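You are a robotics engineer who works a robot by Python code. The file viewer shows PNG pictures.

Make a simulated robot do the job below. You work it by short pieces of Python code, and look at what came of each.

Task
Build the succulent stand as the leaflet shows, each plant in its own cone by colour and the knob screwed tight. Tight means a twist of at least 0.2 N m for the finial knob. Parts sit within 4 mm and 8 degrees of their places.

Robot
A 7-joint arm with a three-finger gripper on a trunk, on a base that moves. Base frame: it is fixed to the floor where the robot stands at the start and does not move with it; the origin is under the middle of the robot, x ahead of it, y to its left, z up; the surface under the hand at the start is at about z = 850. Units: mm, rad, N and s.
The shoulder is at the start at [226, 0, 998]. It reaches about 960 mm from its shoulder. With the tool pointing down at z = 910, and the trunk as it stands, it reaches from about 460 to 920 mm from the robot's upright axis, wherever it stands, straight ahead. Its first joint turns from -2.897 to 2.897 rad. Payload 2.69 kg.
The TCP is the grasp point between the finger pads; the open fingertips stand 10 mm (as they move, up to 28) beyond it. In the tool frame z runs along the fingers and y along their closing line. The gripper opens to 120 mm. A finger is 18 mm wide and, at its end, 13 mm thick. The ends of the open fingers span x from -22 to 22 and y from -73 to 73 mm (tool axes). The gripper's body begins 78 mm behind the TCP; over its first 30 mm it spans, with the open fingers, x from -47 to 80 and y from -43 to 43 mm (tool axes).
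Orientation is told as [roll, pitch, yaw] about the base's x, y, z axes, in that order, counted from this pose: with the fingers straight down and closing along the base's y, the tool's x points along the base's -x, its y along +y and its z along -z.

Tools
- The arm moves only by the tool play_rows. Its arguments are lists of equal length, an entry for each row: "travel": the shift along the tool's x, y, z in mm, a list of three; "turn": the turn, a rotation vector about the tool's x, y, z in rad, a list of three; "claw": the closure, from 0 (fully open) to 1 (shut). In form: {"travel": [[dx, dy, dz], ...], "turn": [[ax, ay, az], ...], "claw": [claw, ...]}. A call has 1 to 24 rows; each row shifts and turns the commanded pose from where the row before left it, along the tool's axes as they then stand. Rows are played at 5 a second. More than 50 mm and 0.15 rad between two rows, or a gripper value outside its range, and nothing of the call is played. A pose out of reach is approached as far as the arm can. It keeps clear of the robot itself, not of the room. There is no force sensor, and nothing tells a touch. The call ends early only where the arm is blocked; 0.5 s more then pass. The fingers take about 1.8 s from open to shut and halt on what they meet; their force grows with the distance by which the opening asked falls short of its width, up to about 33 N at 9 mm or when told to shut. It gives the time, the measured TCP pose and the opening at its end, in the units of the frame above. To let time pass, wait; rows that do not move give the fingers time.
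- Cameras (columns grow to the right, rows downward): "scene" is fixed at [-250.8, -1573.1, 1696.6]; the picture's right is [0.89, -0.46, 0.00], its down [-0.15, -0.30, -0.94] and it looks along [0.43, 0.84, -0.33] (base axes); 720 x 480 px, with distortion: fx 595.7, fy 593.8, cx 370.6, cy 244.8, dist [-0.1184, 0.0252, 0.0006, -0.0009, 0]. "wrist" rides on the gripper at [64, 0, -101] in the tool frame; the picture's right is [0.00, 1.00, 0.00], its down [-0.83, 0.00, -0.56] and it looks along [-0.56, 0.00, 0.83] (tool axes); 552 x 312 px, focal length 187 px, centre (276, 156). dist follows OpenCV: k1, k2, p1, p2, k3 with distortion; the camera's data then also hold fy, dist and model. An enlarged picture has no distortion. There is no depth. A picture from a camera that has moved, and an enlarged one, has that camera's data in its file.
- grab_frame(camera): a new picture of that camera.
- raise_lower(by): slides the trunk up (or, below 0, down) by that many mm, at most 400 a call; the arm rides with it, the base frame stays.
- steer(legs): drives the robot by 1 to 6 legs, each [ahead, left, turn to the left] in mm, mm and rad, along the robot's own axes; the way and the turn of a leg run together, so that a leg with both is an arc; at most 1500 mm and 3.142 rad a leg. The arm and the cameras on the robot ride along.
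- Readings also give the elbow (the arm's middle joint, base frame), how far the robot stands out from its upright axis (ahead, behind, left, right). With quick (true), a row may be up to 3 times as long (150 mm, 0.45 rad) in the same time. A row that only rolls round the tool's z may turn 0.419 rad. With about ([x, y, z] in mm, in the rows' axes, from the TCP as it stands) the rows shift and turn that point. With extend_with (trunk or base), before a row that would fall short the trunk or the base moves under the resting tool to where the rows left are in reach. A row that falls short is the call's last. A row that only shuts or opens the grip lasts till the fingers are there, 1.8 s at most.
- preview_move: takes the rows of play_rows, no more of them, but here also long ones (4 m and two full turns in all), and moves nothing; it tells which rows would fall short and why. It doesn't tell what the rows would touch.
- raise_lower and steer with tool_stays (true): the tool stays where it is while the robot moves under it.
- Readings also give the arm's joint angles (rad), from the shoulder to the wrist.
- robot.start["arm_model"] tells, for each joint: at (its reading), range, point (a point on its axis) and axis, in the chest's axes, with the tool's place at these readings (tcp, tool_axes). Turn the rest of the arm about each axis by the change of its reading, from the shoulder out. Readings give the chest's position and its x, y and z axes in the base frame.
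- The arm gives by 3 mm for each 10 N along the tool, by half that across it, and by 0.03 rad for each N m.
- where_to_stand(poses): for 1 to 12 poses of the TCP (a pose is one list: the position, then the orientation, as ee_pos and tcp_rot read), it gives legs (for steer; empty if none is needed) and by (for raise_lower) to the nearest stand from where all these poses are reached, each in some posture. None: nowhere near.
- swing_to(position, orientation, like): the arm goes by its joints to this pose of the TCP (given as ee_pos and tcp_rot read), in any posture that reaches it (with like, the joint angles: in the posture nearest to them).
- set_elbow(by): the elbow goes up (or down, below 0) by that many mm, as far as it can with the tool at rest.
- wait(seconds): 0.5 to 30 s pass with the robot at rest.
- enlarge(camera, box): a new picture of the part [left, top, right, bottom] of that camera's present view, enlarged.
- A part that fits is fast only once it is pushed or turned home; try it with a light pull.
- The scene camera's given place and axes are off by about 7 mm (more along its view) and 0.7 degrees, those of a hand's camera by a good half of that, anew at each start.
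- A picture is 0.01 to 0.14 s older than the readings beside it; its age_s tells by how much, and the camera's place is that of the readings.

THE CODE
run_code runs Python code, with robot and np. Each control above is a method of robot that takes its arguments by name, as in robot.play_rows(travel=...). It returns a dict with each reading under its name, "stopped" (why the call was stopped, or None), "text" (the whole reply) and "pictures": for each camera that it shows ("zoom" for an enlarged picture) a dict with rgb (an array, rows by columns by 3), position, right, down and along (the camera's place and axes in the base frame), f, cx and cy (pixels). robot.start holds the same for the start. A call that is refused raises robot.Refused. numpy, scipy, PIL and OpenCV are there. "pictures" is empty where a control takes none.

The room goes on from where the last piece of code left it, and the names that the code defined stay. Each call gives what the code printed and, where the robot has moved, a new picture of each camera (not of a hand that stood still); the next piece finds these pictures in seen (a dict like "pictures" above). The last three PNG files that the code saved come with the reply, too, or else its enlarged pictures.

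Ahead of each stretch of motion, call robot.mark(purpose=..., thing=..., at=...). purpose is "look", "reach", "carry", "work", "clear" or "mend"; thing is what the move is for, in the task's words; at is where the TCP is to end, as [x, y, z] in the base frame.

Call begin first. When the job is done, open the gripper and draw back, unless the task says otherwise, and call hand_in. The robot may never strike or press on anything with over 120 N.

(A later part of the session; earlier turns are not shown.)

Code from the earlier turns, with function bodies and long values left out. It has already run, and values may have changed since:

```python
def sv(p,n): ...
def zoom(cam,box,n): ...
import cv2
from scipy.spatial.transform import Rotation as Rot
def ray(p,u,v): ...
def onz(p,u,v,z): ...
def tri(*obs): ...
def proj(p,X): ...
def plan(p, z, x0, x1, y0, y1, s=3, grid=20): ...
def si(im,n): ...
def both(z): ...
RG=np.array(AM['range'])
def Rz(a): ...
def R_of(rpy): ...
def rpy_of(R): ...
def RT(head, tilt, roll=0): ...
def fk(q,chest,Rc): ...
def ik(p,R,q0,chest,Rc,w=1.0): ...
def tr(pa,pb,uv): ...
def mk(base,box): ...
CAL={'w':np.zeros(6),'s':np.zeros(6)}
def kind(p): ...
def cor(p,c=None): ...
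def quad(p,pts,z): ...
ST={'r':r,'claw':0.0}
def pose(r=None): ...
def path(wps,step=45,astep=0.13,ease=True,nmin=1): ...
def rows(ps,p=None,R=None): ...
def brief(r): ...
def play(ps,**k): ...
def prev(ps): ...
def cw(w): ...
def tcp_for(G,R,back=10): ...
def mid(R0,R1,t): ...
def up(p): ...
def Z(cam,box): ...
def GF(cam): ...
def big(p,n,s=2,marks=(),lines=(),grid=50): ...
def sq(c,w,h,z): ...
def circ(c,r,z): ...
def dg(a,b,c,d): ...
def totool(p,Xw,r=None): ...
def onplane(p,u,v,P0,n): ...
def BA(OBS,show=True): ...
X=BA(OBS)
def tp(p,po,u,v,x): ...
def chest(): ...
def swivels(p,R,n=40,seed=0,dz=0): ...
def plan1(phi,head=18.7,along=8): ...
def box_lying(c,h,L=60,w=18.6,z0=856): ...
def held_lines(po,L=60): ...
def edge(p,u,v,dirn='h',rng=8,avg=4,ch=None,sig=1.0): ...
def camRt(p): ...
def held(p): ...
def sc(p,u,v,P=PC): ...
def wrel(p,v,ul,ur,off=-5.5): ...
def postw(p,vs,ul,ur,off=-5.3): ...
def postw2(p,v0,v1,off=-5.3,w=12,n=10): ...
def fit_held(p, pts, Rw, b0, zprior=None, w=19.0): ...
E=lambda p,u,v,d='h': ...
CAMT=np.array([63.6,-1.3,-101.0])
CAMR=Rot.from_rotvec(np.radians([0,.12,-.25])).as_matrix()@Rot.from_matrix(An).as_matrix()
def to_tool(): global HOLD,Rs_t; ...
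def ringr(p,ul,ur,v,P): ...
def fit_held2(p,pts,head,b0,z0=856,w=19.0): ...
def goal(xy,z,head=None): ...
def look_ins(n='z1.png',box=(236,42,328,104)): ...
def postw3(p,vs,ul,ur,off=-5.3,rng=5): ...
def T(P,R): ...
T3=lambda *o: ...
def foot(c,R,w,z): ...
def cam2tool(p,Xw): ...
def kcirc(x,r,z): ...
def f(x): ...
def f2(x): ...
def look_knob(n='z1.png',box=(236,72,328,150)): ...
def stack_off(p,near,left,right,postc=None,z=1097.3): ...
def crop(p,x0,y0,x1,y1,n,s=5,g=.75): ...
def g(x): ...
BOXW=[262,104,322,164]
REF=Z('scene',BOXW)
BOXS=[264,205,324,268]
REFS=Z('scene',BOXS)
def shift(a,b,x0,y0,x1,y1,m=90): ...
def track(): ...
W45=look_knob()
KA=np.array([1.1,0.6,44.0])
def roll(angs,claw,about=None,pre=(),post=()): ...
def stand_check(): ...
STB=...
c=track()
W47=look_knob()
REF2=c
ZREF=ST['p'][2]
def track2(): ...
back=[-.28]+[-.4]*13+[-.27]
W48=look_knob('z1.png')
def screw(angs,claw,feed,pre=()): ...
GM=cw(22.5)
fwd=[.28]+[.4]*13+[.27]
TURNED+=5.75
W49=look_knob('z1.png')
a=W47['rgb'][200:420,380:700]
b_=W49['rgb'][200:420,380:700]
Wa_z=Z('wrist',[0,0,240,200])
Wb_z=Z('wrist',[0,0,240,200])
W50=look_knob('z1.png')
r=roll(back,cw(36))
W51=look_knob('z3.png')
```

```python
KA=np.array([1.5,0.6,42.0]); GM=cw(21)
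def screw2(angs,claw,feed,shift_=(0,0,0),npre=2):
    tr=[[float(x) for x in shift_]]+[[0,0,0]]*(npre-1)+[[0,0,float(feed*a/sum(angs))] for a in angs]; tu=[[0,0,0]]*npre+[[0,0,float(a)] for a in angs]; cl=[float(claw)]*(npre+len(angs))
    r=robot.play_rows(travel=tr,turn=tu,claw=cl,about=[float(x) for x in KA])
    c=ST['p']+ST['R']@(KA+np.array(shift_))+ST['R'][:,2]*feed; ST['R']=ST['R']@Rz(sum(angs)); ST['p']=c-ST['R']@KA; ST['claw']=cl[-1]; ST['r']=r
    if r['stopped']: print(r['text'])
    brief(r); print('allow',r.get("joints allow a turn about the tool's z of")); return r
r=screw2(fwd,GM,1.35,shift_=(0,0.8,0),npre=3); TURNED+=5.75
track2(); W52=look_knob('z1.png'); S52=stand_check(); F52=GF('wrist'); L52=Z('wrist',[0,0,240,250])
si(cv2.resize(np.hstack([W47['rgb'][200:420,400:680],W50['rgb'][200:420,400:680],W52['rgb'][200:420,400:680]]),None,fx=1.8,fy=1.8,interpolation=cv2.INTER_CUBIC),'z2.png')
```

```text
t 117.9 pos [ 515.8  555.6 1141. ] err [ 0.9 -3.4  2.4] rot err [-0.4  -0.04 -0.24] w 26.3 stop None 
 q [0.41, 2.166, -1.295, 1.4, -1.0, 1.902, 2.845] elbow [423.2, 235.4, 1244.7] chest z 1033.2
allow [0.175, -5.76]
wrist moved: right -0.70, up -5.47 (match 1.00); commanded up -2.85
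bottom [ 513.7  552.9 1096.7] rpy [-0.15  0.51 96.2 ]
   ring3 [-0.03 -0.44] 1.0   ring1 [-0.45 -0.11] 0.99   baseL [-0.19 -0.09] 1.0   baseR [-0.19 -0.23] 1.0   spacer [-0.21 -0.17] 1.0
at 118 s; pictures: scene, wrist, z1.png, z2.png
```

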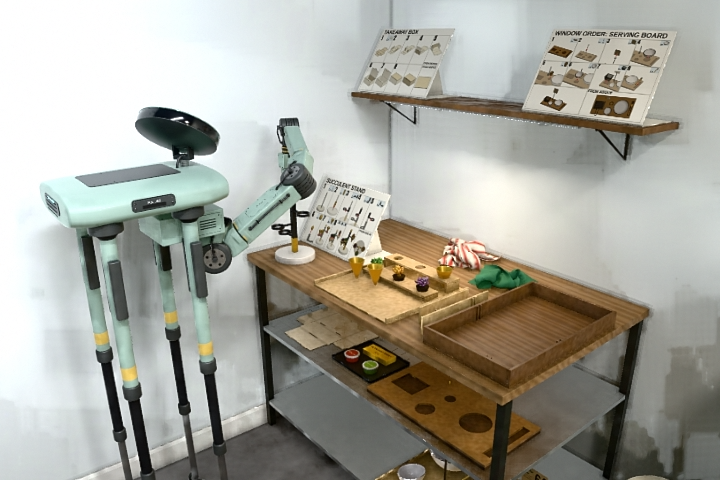

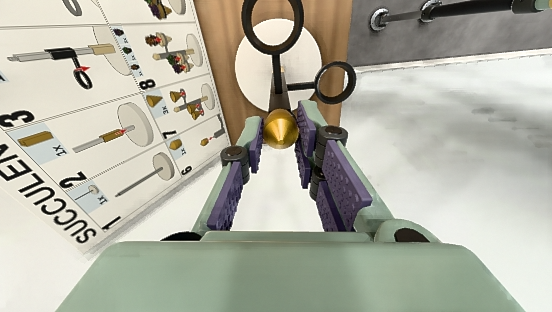

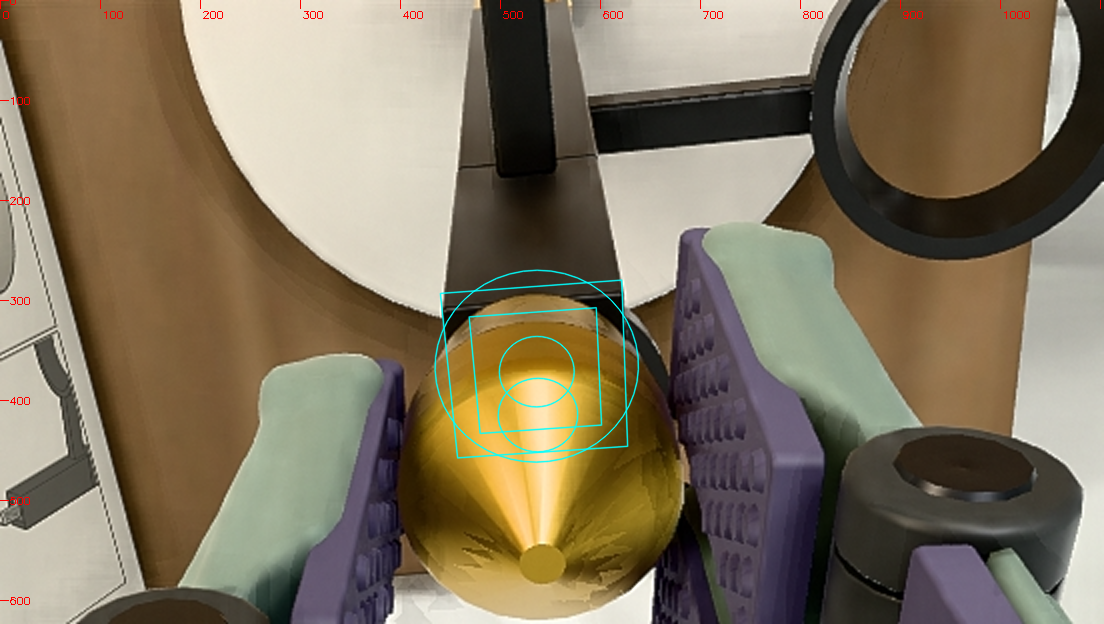

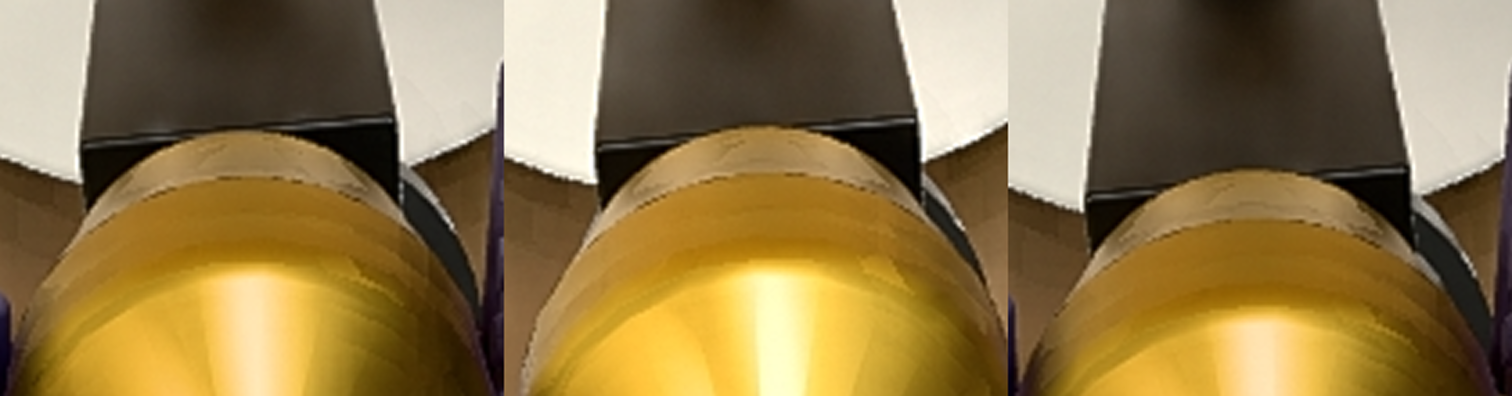

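```python
r=roll(back,cw(36),pre=[(0,cw(36))])
W53=look_knob('z1.png')
si(cv2.resize(np.hstack([W48['rgb'][200:420,400:680],W51['rgb'][200:420,400:680],W53['rgb'][200:420,400:680]]),None,fx=1.8,fy=1.8,interpolation=cv2.INTER_CUBIC),'z2.png')
def knobpos(p,tip,z):
    return cam2tool(p,onz(cor(p),*tip,z)).round(2)
for nm,p_,tip in [('W45',W45,(540,535)),('W48',W48,(539,538)),('W49',W49,(542,566)),('W50',W50,(552,538)),('W51',W51,(550,541)),('W52',W52,(542,563))]:
    o,A=camRt(p_); dcam=np.array([(tip[0]-p_['cx'])/p_['f'],(tip[1]-p_['cy'])/p_['f'],1]); c=CAL['w']; ot=CAMT+CAMR@c[:3]; At=CAMR@Rot.from_rotvec(c[3:]).as_matrix(); dt=At@dcam
    zt=7.9 if nm=='W45' else 5.8
    print(nm,(ot+dt*(zt-ot[2])/dt[2]).round(2))
```

```text
t 122.0 pos [ 515.7  557.7 1140.6] err [ 0.  -0.8  2. ] rot err [0.03 0.36 0.41] w 35.9 stop None 
 q [0.356, 2.03, -1.154, 1.398, -1.136, 2.021, -2.843] elbow [449.4, 246.7, 1208.3] chest z 1033.2
allow [5.76, -0.175]
bottom [ 512.9  554.9 1096.2] rpy [ 0.17  0.12 66.26]
W45 [1.53 0.57 7.9 ]
W48 [2.4  0.43 5.8 ]
W49 [-0.37  0.76  5.8 ]
W50 [2.42 1.55 5.8 ]
W51 [2.12 1.38 5.8 ]
W52 [-0.07  0.75  5.8 ]
at 122 s; pictures: scene, wrist, z1.png, z2.png
```

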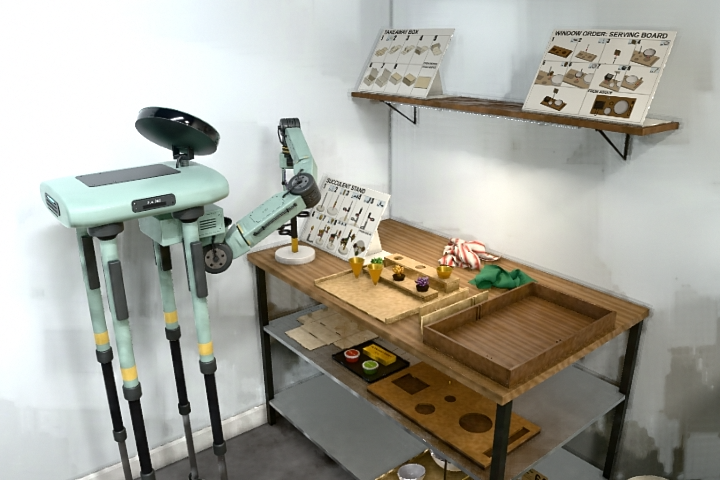

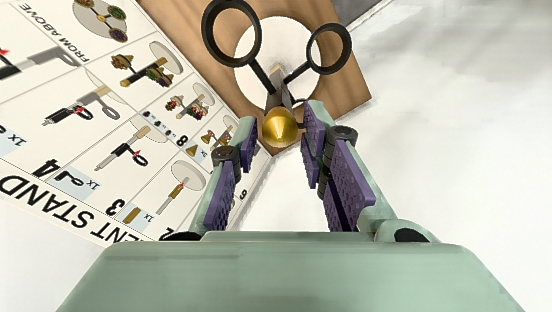

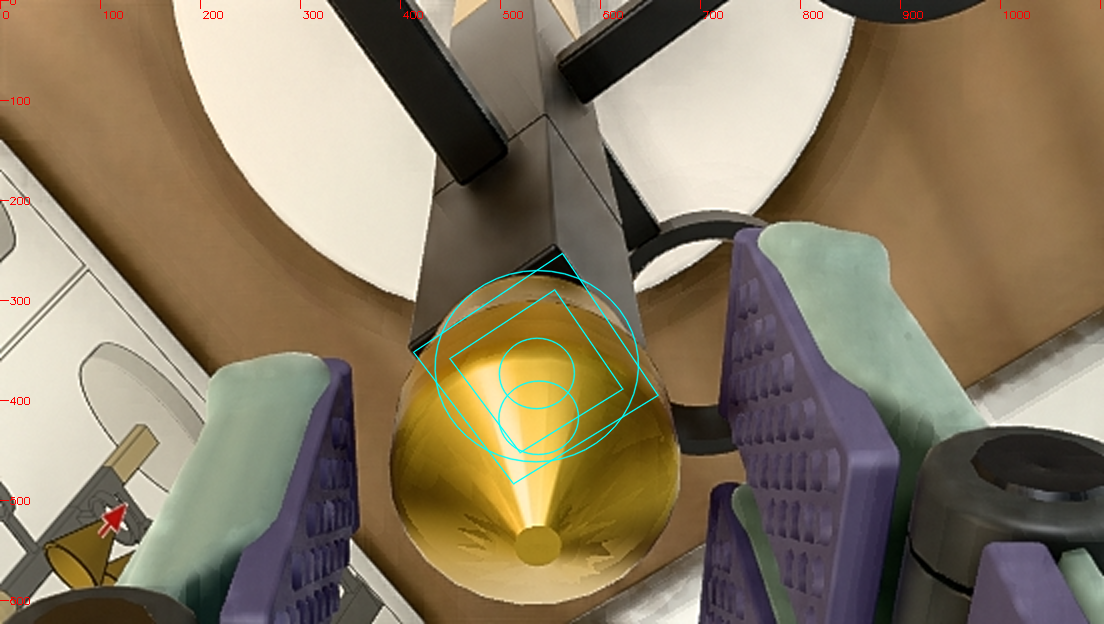

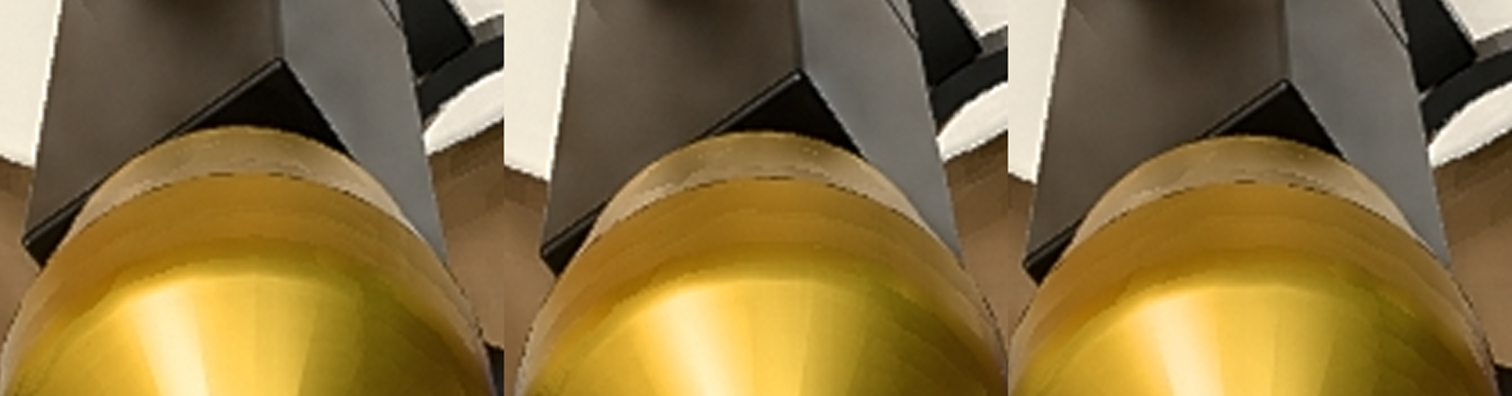

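```python
KA=np.array([0.0,0.65,42.0]); GM=cw(22.3)
def ring_move():
    c=Z('scene',BOXS); k=2400/REFS['f']; return {nm:(shift(REFS,c,*STB[nm],m=60)[0]*k).round(2) for nm in ('ring3','ring1','baseL')}
def lag(r):
    p_,R_=pose(r); w=GF('wrist'); A=np.stack([w['right'],w['down'],w['along']],1)
    return np.degrees(Rot.from_matrix(R_@ST['R'].T).as_rotvec())[2].round(2), np.degrees(Rot.from_matrix(A@CAMR.T@ST['R'].T).as_rotvec())[2].round(2)
m0=ring_move(); print(m0)
r=screw2([.25]+[.4]*5+[.3],GM,0.8,shift_=(1.7,-0.3,0),npre=3); done=2.55
print(done,lag(r),ring_move()); Ws=[Z('wrist',(236,72,328,150))]
for k in range(4):
    m=ring_move()
    if abs(m['ring3'][0]-m0['ring3'][0])>1.2: print('stand turns'); break
    tr_=[[0,0,.1]]*2; r=robot.play_rows(travel=tr_,turn=[[0,0,.4]]*2,claw=[GM]*2,about=list(map(float,KA)))
    c=ST['p']+ST['R']@KA+ST['R'][:,2]*.2; ST['R']=ST['R']@Rz(.8); ST['p']=c-ST['R']@KA; ST['r']=r; done+=.8
    print(round(done,2),lag(r),ring_move(),r['stopped'],r['width'],(pose(r)[0]-ST['p']).round(1)); Ws.append(Z('wrist',(236,72,328,150)))
TURNED+=done
track2(); W54=look_knob('z1.png')
si(cv2.resize(np.hstack([W50['rgb'][200:420,400:680],W52['rgb'][200:420,400:680],W54['rgb'][200:420,400:680]]),None,fx=1.8,fy=1.8,interpolation=cv2.INTER_CUBIC),'z2.png')
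si(cv2.resize(np.hstack([w['rgb'][90:312,190:350] for w in Ws]),None,fx=1.8,fy=1.8,interpolation=cv2.INTER_CUBIC),'z3.png')
```

```text
{'ring3': array([0.78, 0.06]), 'ring1': array([-0.37, -0.03]), 'baseL': array([-0.18, -0.26])}
t 124.4 pos [ 515.2  555.2 1139.8] err [ 1.2 -1.8  2. ] rot err [-0.06 -0.3  -0.05] w 26.1 stop None 
 q [0.408, 2.124, -1.248, 1.419, -1.042, 1.925, -0.33] elbow [433.2, 231.6, 1232.0] chest z 1034.9
allow [3.316, -2.618]
2.55 (np.float64(-0.05), np.float64(-0.18)) {'ring3': array([ 0.18, -0.02]), 'ring1': array([-0.41, -0.04]), 'baseL': array([-0.2 , -0.12])}
3.35 (np.float64(-0.05), np.float64(-0.17)) {'ring3': array([ 0.17, -0.03]), 'ring1': array([-0.43, -0.05]), 'baseL': array([-0.22, -0.12])} None 26.6 [ 1.3 -1.9  2.1]
4.15 (np.float64(0.0), np.float64(-0.06)) {'ring3': array([ 0.16, -0.03]), 'ring1': array([-0.45, -0.06]), 'baseL': array([-0.23, -0.11])} None 26.1 [ 1.1 -2.2  2.1]
4.95 (np.float64(-0.29), np.float64(-0.37)) {'ring3': array([ 0.12, -0.02]), 'ring1': array([-0.47, -0.07]), 'baseL': array([-0.24, -0.11])} None 26.1 [ 0.7 -2.1  2.2]
5.75 (np.float64(-0.18), np.float64(-0.18)) {'ring3': array([ 0.35, -0.08]), 'ring1': array([-0.59, -0.25]), 'baseL': array([-0.24, -0.09])} None 26.1 [-1.  -2.6  1.8]
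wrist moved: right -0.15, up -7.50 (match 1.00); commanded up -4.45
bottom [ 514.2  552.  1095.8] rpy [-0.21  0.3  96.16]
at 128 s; pictures: scene, wrist, z1.png, z2.png, z3.png
```

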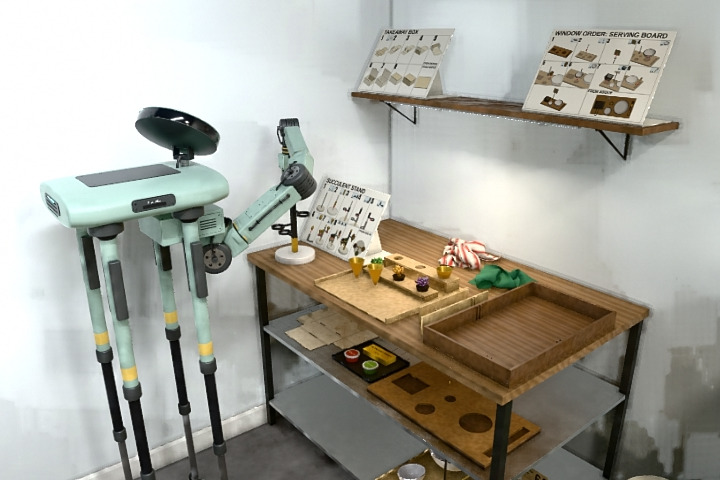

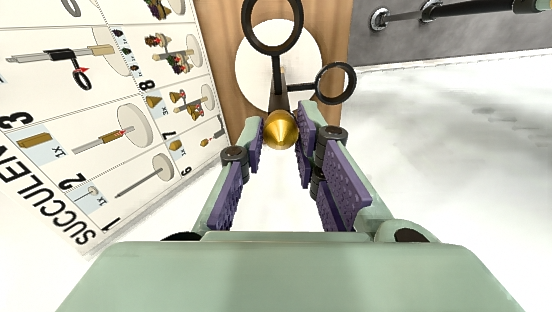

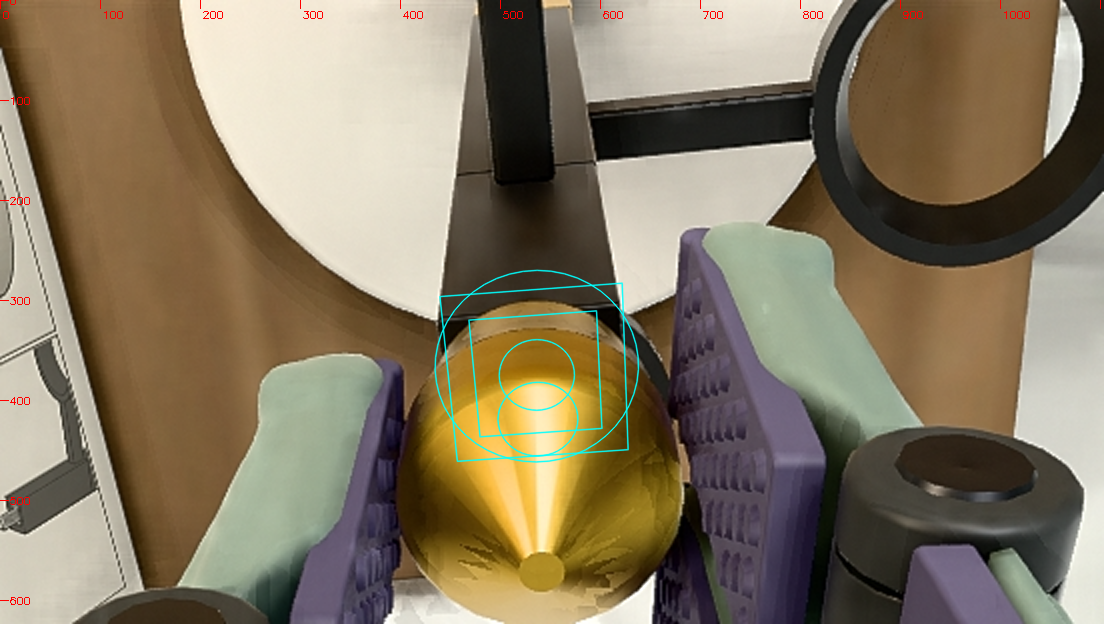

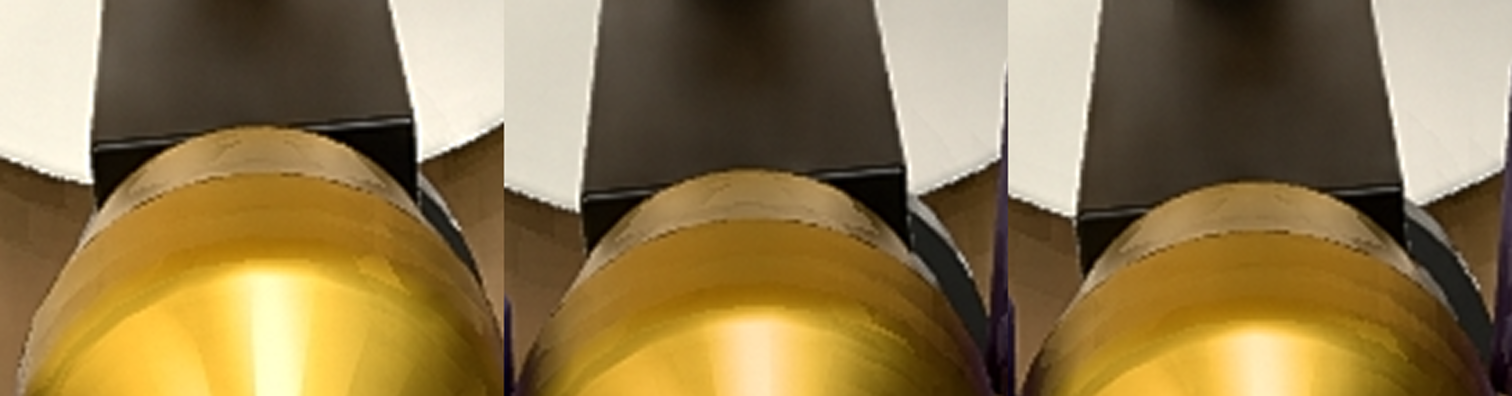

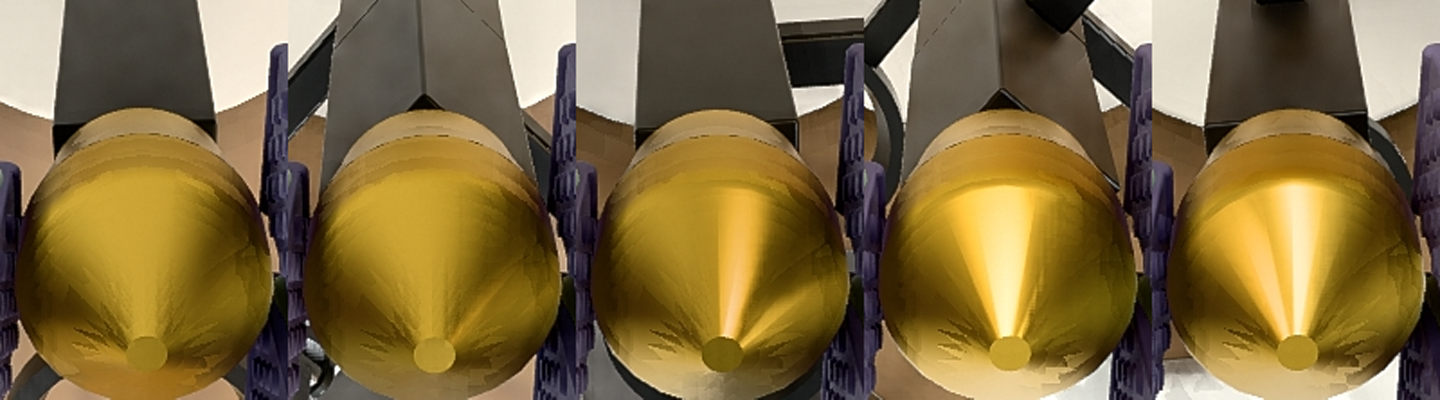

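```python
r=roll(back,cw(36),pre=[(0,cw(36))])
W55=look_knob('z1.png'); m0=ring_move(); print(m0,lag(r))
def step(angs,claw,feed,pre=0):
    tr_=[[0,0,0]]*pre+[[0,0,feed/len(angs)]]*len(angs); r=robot.play_rows(travel=tr_,turn=[[0,0,0]]*pre+[[0,0,float(a)] for a in angs],claw=[float(claw)]*(pre+len(angs)),about=list(map(float,KA)))
    c=ST['p']+ST['R']@KA+ST['R'][:,2]*feed; ST['R']=ST['R']@Rz(sum(angs)); ST['p']=c-ST['R']@KA; ST['r']=r; ST['claw']=claw; return r
done=0; Ws=[]
for k in range(7):
    r=step([.4,.4],GM,.2,pre=2 if k==0 else 0); done+=.8
    lg=lag(r); m=ring_move()
    print(round(done,2),lg,m,r['stopped'],r['width'],(pose(r)[0]-ST['p']).round(1),r['joint angles'][6]); Ws.append(Z('wrist',(236,72,328,150)))
    if abs(m['ring3'][0]-m0['ring3'][0])>1.5 or abs(m['ring1'][0]-m0['ring1'][0])>1.5 or r['stopped']: print('stand turns'); break
    if k>0 and np.mean(lg)>0.3: print('lag'); break
TURNED+=done
track2(); W56=look_knob('z2.png')
si(cv2.resize(np.hstack([w['rgb'][90:312,190:350] for w in Ws]),None,fx=1.3,fy=1.3,interpolation=cv2.INTER_CUBIC),'z3.png')
```

```text
t 131.9 pos [ 514.2  555.1 1139. ] err [-1.  -1.8  2. ] rot err [0.07 0.16 0.12] w 35.5 stop None 
 q [0.367, 2.032, -1.152, 1.41, -1.133, 2.014, -2.836] elbow [448.3, 238.4, 1206.4] chest z 1034.6
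allow [5.76, -0.175]
bottom [ 513.3  553.  1096. ] rpy [ 0.08 -0.07 66.02]
{'ring3': array([1.06, 0.02]), 'ring1': array([-0.6 , -0.25]), 'baseL': array([-0.16, -0.28])} (np.float64(0.12), np.float64(0.23))
0.8 (np.float64(-0.34), np.float64(-0.3)) {'ring3': array([ 0.41, -0.35]), 'ring1': array([-0.57, -0.37]), 'baseL': array([-0.26, -0.17])} None 26.8 [-0.3 -2.1  1.9] -2.084
1.6 (np.float64(-0.05), np.float64(-0.1)) {'ring3': array([ 0.49, -0.75]), 'ring1': array([-0.61, -0.45]), 'baseL': array([-0.27,  0.02])} None 26.8 [-0.2 -2.4  1.9] -1.295
2.4 (np.float64(-0.22), np.float64(-0.2)) {'ring3': array([ 0.26, -0.64]), 'ring1': array([-0.54, -0.46]), 'baseL': array([-0.27,  0.03])} None 26.8 [-0.2 -2.2  2. ] -0.494
3.2 (np.float64(0.18), np.float64(0.2)) {'ring3': array([-0.85, -0.18]), 'ring1': array([-0.21, -0.45]), 'baseL': array([-0.71,  0.25])} None 26.8 [ 0.7 -2.2  2. ] 0.309
stand turns
wrist moved: right -0.72, up -8.37 (match 1.00); commanded up -5.25
bottom [ 518.4  556.7 1094.7] rpy [   0.07    0.11 -117.35]
at 136 s; pictures: scene, wrist, z1.png, z2.png, z3.png
```

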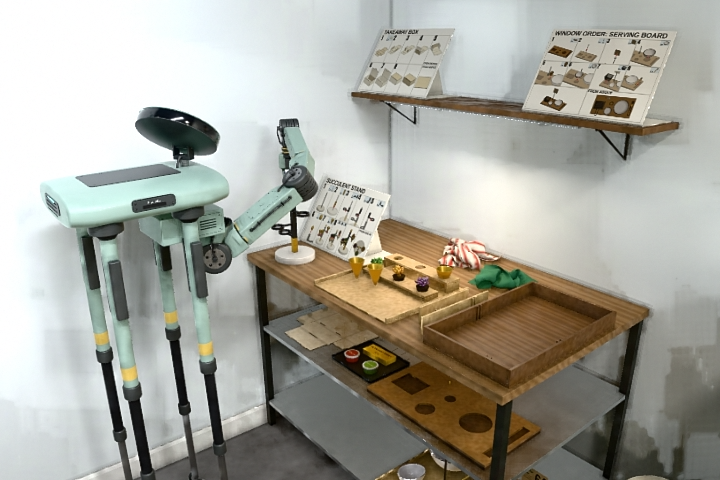

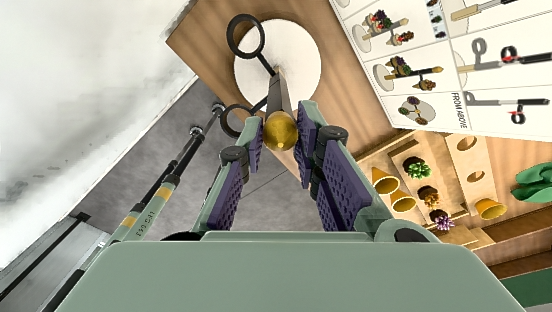

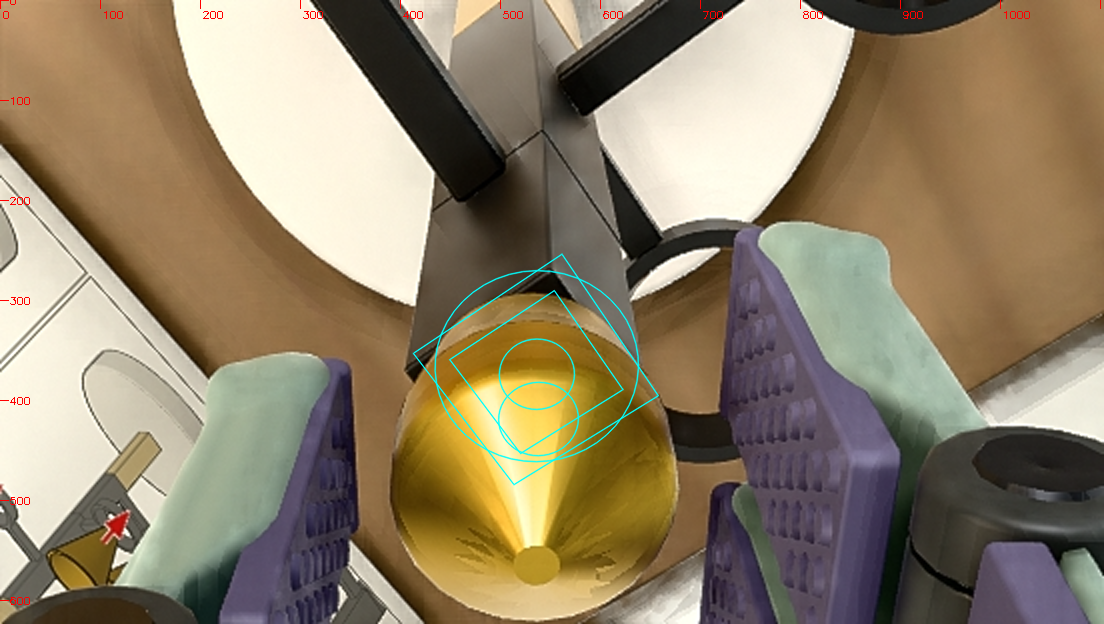

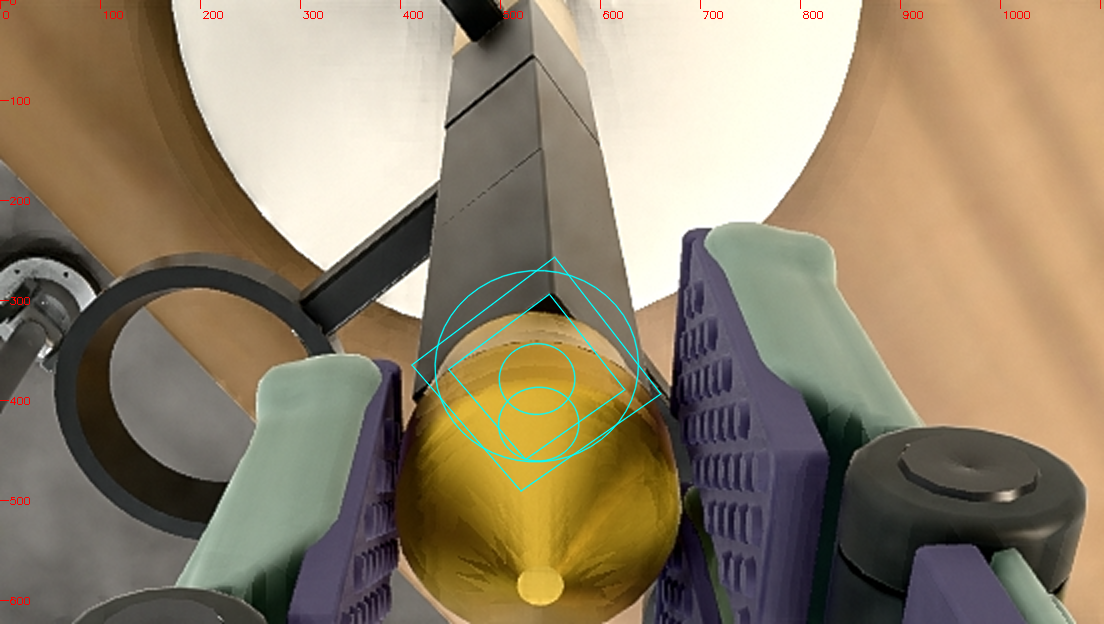

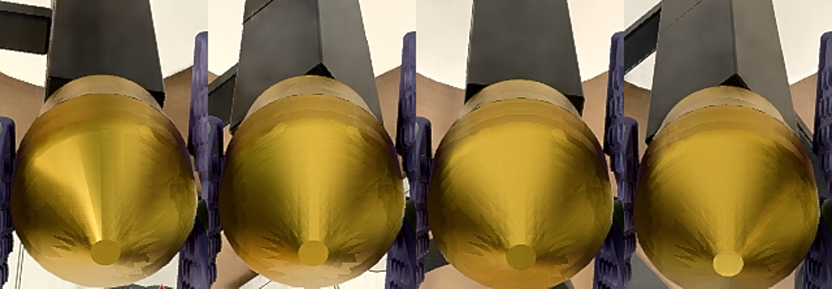

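```python
m0=ring_move(); STB['ring2']=(185,140,292,195); REFT=Z('scene',BOXS)
def stand_rot():
    c=Z('scene',BOXS); k=2400/REFT['f']; d={nm:(shift(REFT,c,*STB[nm],m=60)[0]*k).round(2) for nm in ('ring3','ring1','spacer')}
    return d, round(np.degrees((d['ring3'][0]-d['ring1'][0])/(144*0.854)),2)
r=robot.play_rows(travel=[[0,0,0],[0,0,0],[0,0,3.0]],turn=[[0,0,0]]*3,claw=[1.0]*3); ST['p']=ST['p']+3*ST['R'][:,2]; ST['claw']=1.0; ST['r']=r
print('gripped',lag(r),r['width'],(pose(r)[0]-ST['p']).round(1),stand_rot())
Ws=[Z('wrist',(236,72,328,160))]; tot=0
for k in range(4):
    r=step([.07],1.0,0.0); tot+=.07; lg=lag(r); sr=stand_rot()
    print(round(tot,2),lg,sr,r['stopped'],r['width'],(pose(r)[0]-ST['p']).round(1),r['joint angles'][6]); Ws.append(Z('wrist',(236,72,328,160)))
    if abs(sr[1])>1.5 or np.mean(lg)>0.75 or r['stopped']: break
si(cv2.resize(np.hstack([w['rgb'][90:312,190:350] for w in Ws]),None,fx=1.8,fy=1.8,interpolation=cv2.INTER_CUBIC),'z3.png')
```

```text
gripped (np.float64(-0.28), np.float64(-0.2)) 26.8 [ 0.5 -2.3  5. ] ({'ring3': array([-0.01,  0.01]), 'ring1': array([-0.05, -0.01]), 'spacer': array([-0.03, -0.01])}, np.float64(0.02))
0.07 (np.float64(0.0), np.float64(-0.04)) ({'ring3': array([-0.1 ,  0.05]), 'ring1': array([-0.04, -0.04]), 'spacer': array([-0.05, -0.  ])}, np.float64(-0.03)) None 26.8 [ 0.4 -2.5  4.7] 0.375
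0.14 (np.float64(0.23), np.float64(0.17)) ({'ring3': array([-0.28,  0.11]), 'ring1': array([ 0.03, -0.07]), 'spacer': array([-0.06,  0.  ])}, np.float64(-0.14)) None 26.8 [ 0.4 -2.5  4.7] 0.449
0.21 (np.float64(0.29), np.float64(0.29)) ({'ring3': array([-0.47,  0.17]), 'ring1': array([ 0.12, -0.1 ]), 'spacer': array([-0.07,  0.  ])}, np.float64(-0.27)) None 26.8 [ 0.4 -2.6  4.6] 0.518
0.28 (np.float64(0.23), np.float64(0.09)) ({'ring3': array([-0.67,  0.24]), 'ring1': array([ 0.21, -0.13]), 'spacer': array([-0.09,  0.  ])}, np.float64(-0.41)) None 26.8 [ 0.5 -2.5  4.5] 0.583
at 139 s; pictures: scene, wrist, z3.png
```

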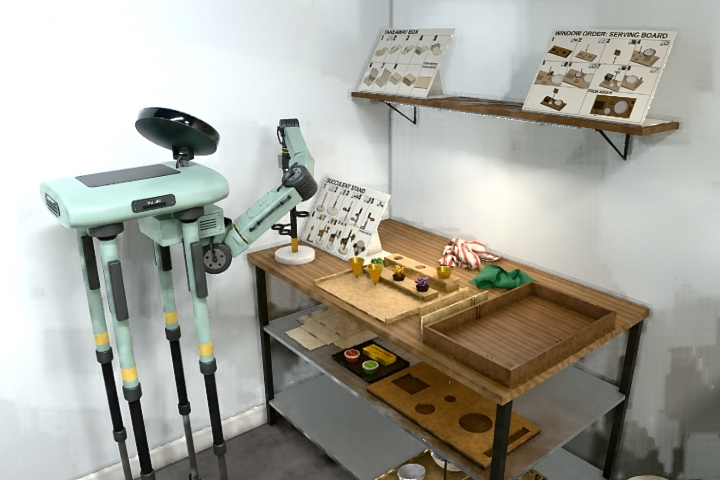

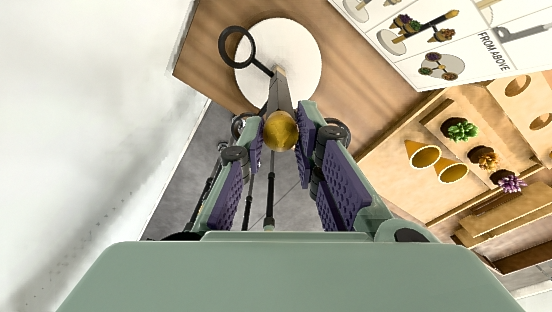

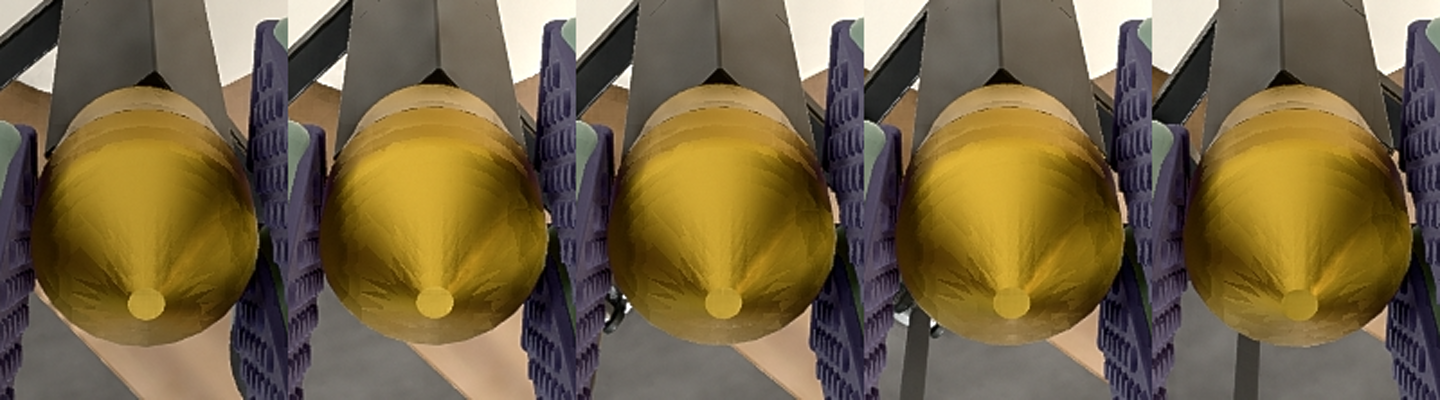

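```python
import PIL.ImageOps
def enh(w):
    im=cv2.resize(w['rgb'][130:300,195:345],None,fx=3,fy=3,interpolation=cv2.INTER_CUBIC).astype(np.float32)
    g=im[...,0]*.5+im[...,1]*.5; hp=cv2.GaussianBlur(g,(0,0),2)-cv2.GaussianBlur(g,(0,0),9); return np.clip(128+hp*14,0,255).astype(np.uint8)
si(np.vstack([np.hstack([enh(w) for w in Ws[:3]]),np.hstack([enh(w) for w in Ws[3:]]+[np.zeros((510,450),np.uint8)])]),'z1.png')
Wk=big(Z('wrist',[256,104,306,154]),'z2.png',s=3,grid=0)
```

```text
at 139 s; pictures: z1.png, z2.png
```

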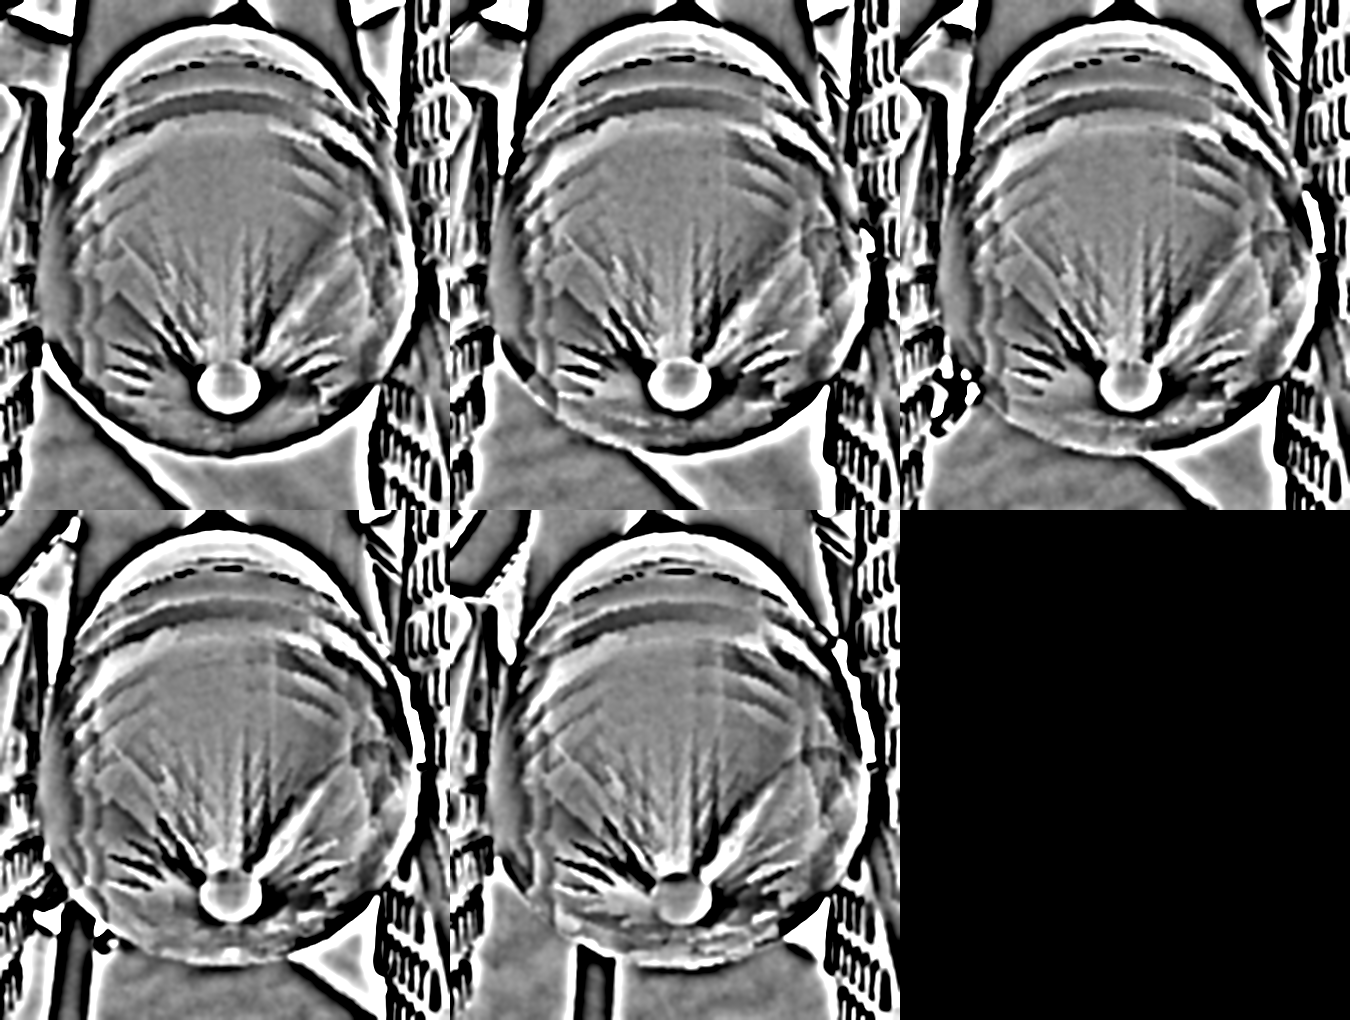

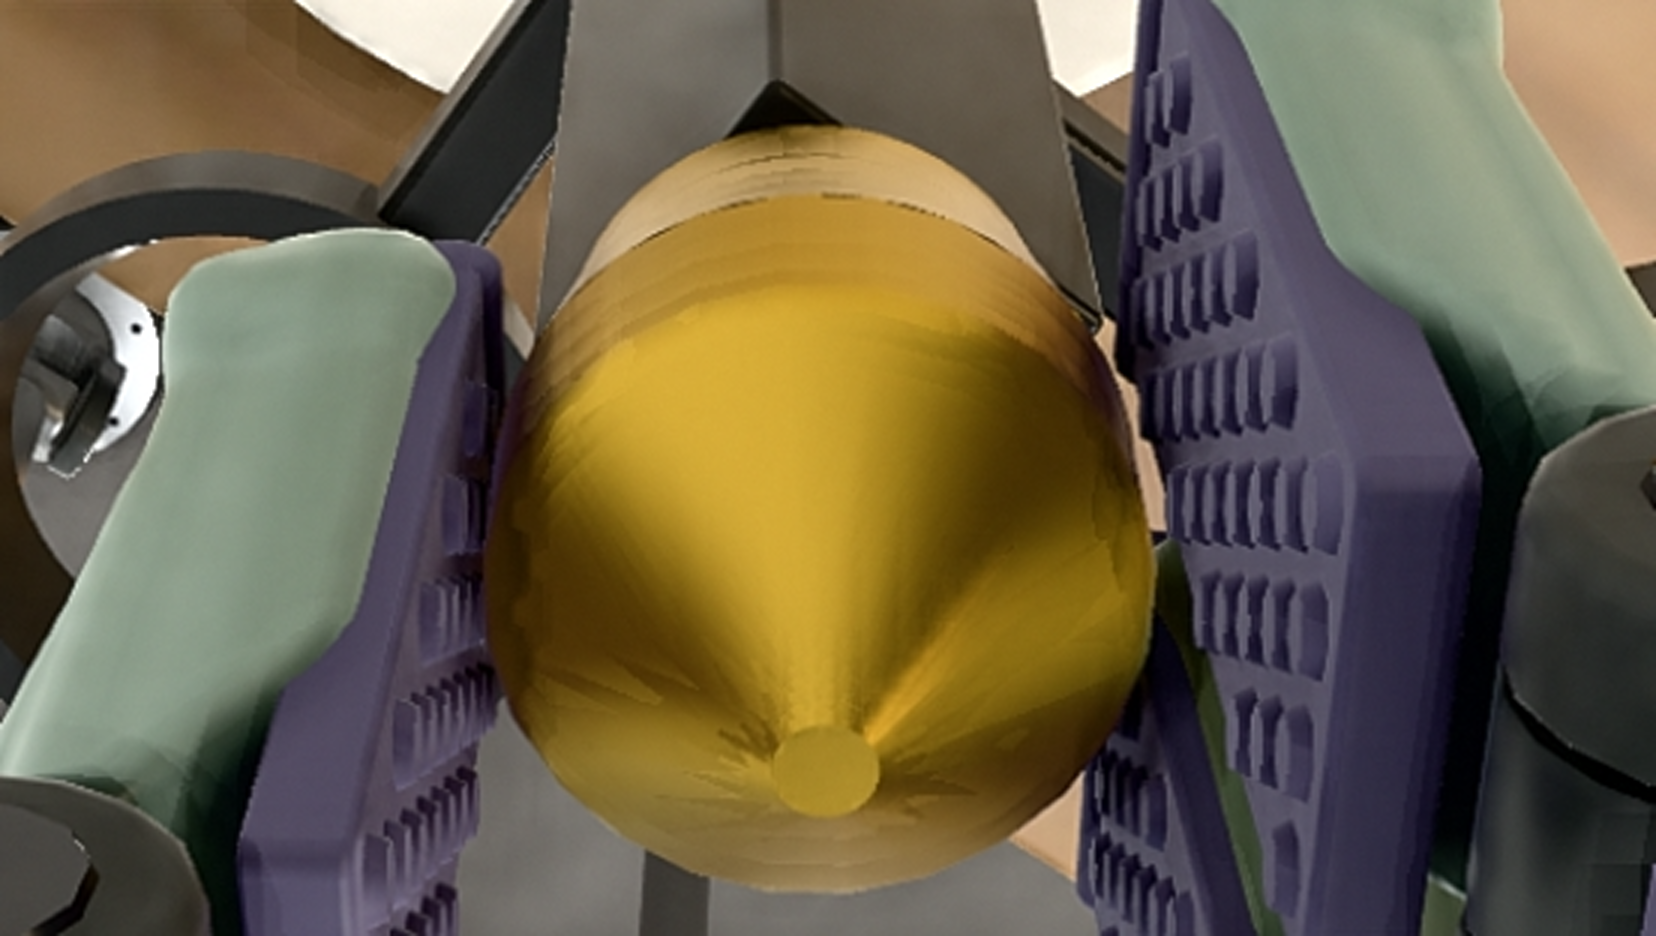

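```python
Ws=[Z('wrist',(256,104,306,154))]; s_prev=stand_rot()[1]
for k in range(3):
    r=step([.15],1.0,0.0); tot+=.15; lg=lag(r); sr=stand_rot()
    print(round(tot,2),lg,sr,r['stopped'],r['width'],(pose(r)[0]-ST['p']).round(1),r['joint angles'][6]); Ws.append(Z('wrist',(256,104,306,154)))
    if abs(sr[1]-s_prev)>1.5 or np.mean(lg)>0.75 or r['stopped']: break
    s_prev=sr[1]
si(np.vstack([cv2.resize(w['rgb'][30:130,150:400],None,fx=3,fy=3,interpolation=cv2.INTER_CUBIC) for w in Ws]),'z1.png')
si(np.hstack([cv2.resize(w['rgb'][20:312,150:400],None,fx=1.5,fy=1.5,interpolation=cv2.INTER_CUBIC) for w in Ws]),'z2.png')
```

```text
0.43 (np.float64(0.23), np.float64(0.24)) ({'ring3': array([-0.78,  0.28]), 'ring1': array([ 0.27, -0.15]), 'spacer': array([-0.09, -0.01])}, np.float64(-0.49)) None 26.8 [ 0.4 -3.   5.1] 0.75
0.58 (np.float64(0.06), np.float64(-0.15)) ({'ring3': array([-2.02,  0.41]), 'ring1': array([ 0.18, -0.24]), 'spacer': array([-0.72,  0.09])}, np.float64(-1.03)) None 26.8 [ 0.2 -2.8  4.8] 0.892
0.73 (np.float64(-0.11), np.float64(0.02)) ({'ring3': array([-3.81,  0.6 ]), 'ring1': array([ 0.02, -0.34]), 'spacer': array([-1.5 ,  0.17])}, np.float64(-1.78)) None 26.8 [-1.  -1.8  3.3] 1.044
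at 141 s; pictures: scene, wrist, z1.png, z2.png
```

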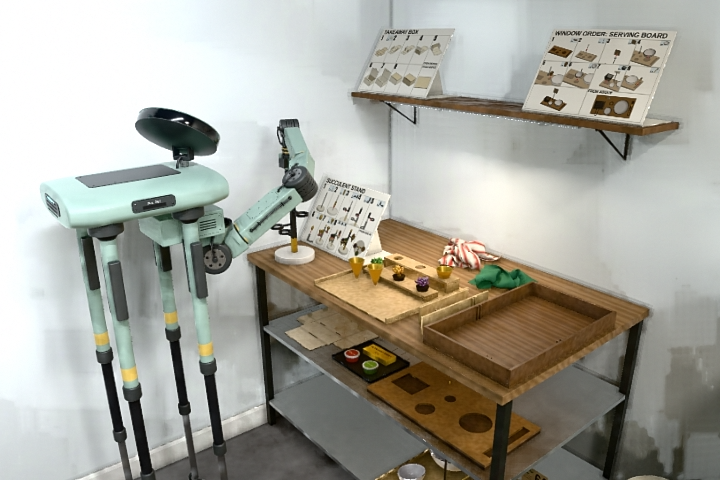

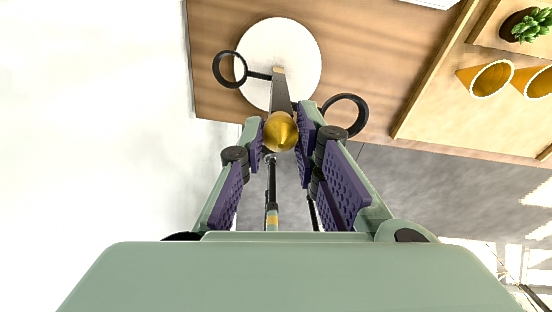

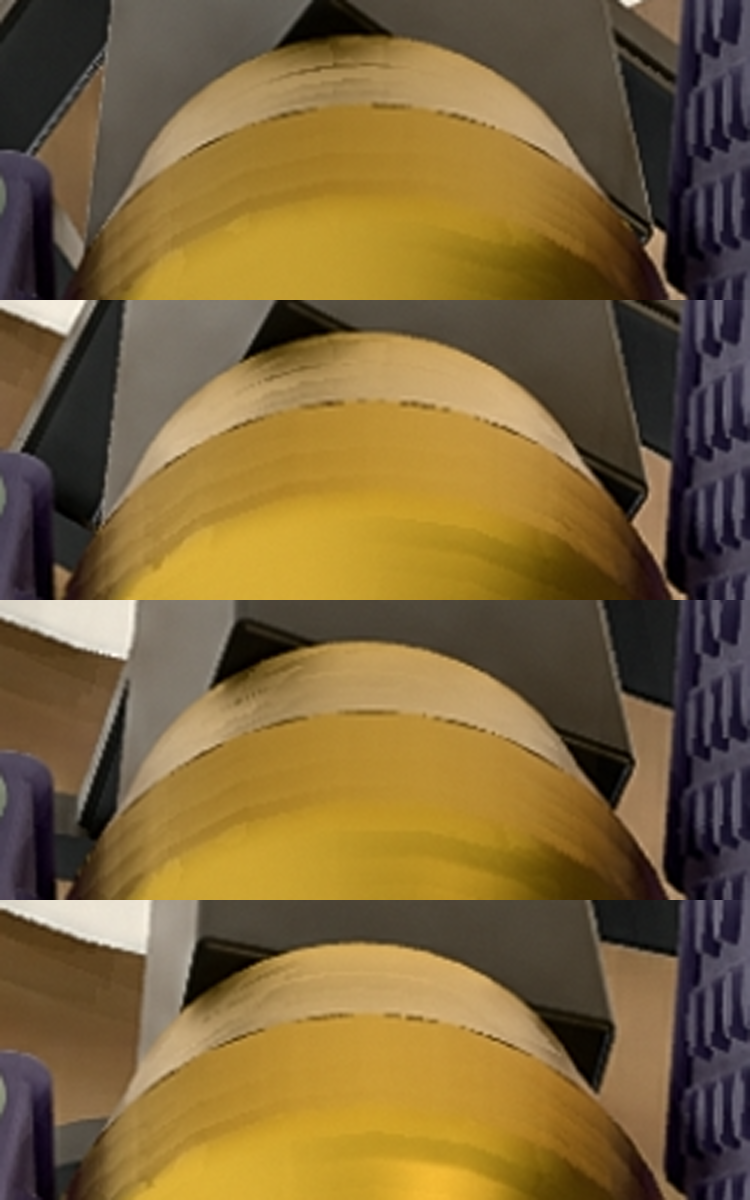

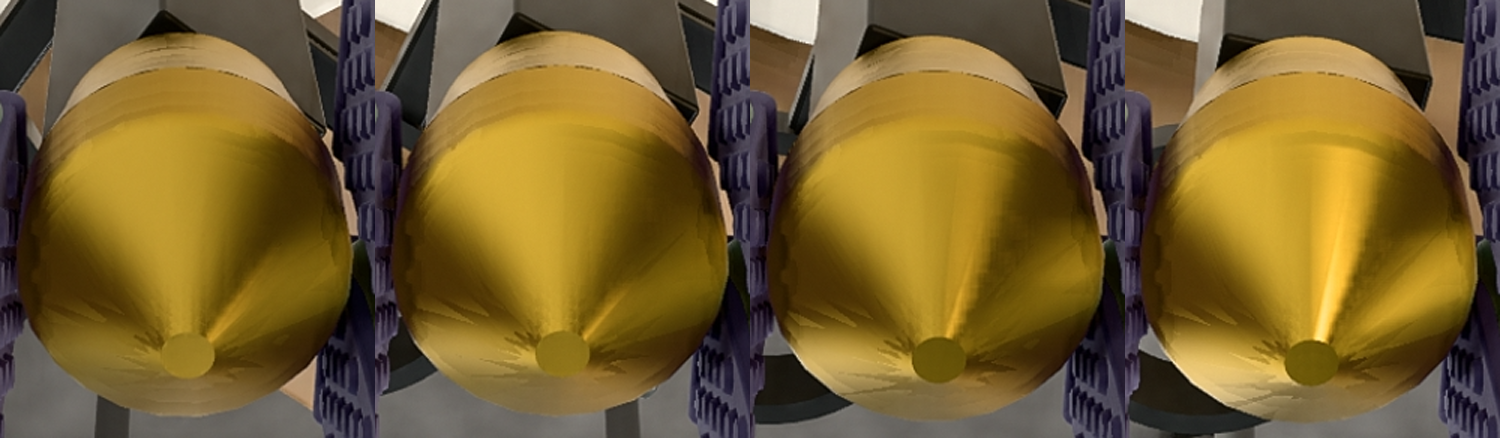

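```python
import inspect
s0=GF('scene'); w0=GF('wrist')
si(cv2.resize(s0['rgb'],None,fx=2,fy=2,interpolation=cv2.INTER_CUBIC),'z1.png')
zs=Z('scene',[262,170,352,272]); big(zs,'z2.png',s=2)
big(w0,'z3.png',s=2)
print(zs['rgb'].shape)
for k in ['POST','PH','eh','el','er','ef','CAL','KA']: print(k,globals().get(k))
print({k:np.round(v,1) for k,v in X.items()} if isinstance(X,dict) else X)
print(RG)
```

```text
(482, 720, 3)
POST [517.8 555.6]
PH 11.5
eh [0.98  0.199 0.   ]
el [-0.199  0.98   0.   ]
er [ 0.941 -0.339  0.   ]
ef [0.339 0.941 0.   ]
CAL {'w': array([-1.211,  1.768, -6.019, -0.01 , -0.002, -0.009]), 's': array([ 4.209, -1.819,  0.101, -0.001,  0.005,  0.004])}
KA [ 0.    0.65 42.  ]
{'sp': array([597.1,  54.7, 915.9]), 'A': array([590.1, -18.2, 910.9]), 'B': array([683.7, -14. , 910.8]), 'C': array([552.3, 107.8, 910.8]), 'ringA': array([605. , -88.8, 865. ]), 'ringB': array([677.9,  57.3, 866.3]), 'ringC': array([567.3, 179.3, 863.3]), 'coneL': array([634.1, 233.2, 924.5]), 'coneM': array([664. , 144.8, 925.7]), 'holeL': array([819.1, 249.9, 894.3]), 'holeM': array([843.7, 131.5, 895.7]), 'coneR': array([867.5,  13.7, 925.7]), 'stud': array([ 517.8,  555.7, 1109. ]), 'shoulder': array([ 517.7,  555.5, 1095.5])}
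[[-2.862  2.862]
 [-1.152  2.164]
 [-2.566  2.566]
 [ 0.035  2.566]
 [-2.862  2.862]
 [-2.007  2.007]
 [-3.002  3.002]]
at 141 s; pictures: z1.png, z2.png, z3.png
```

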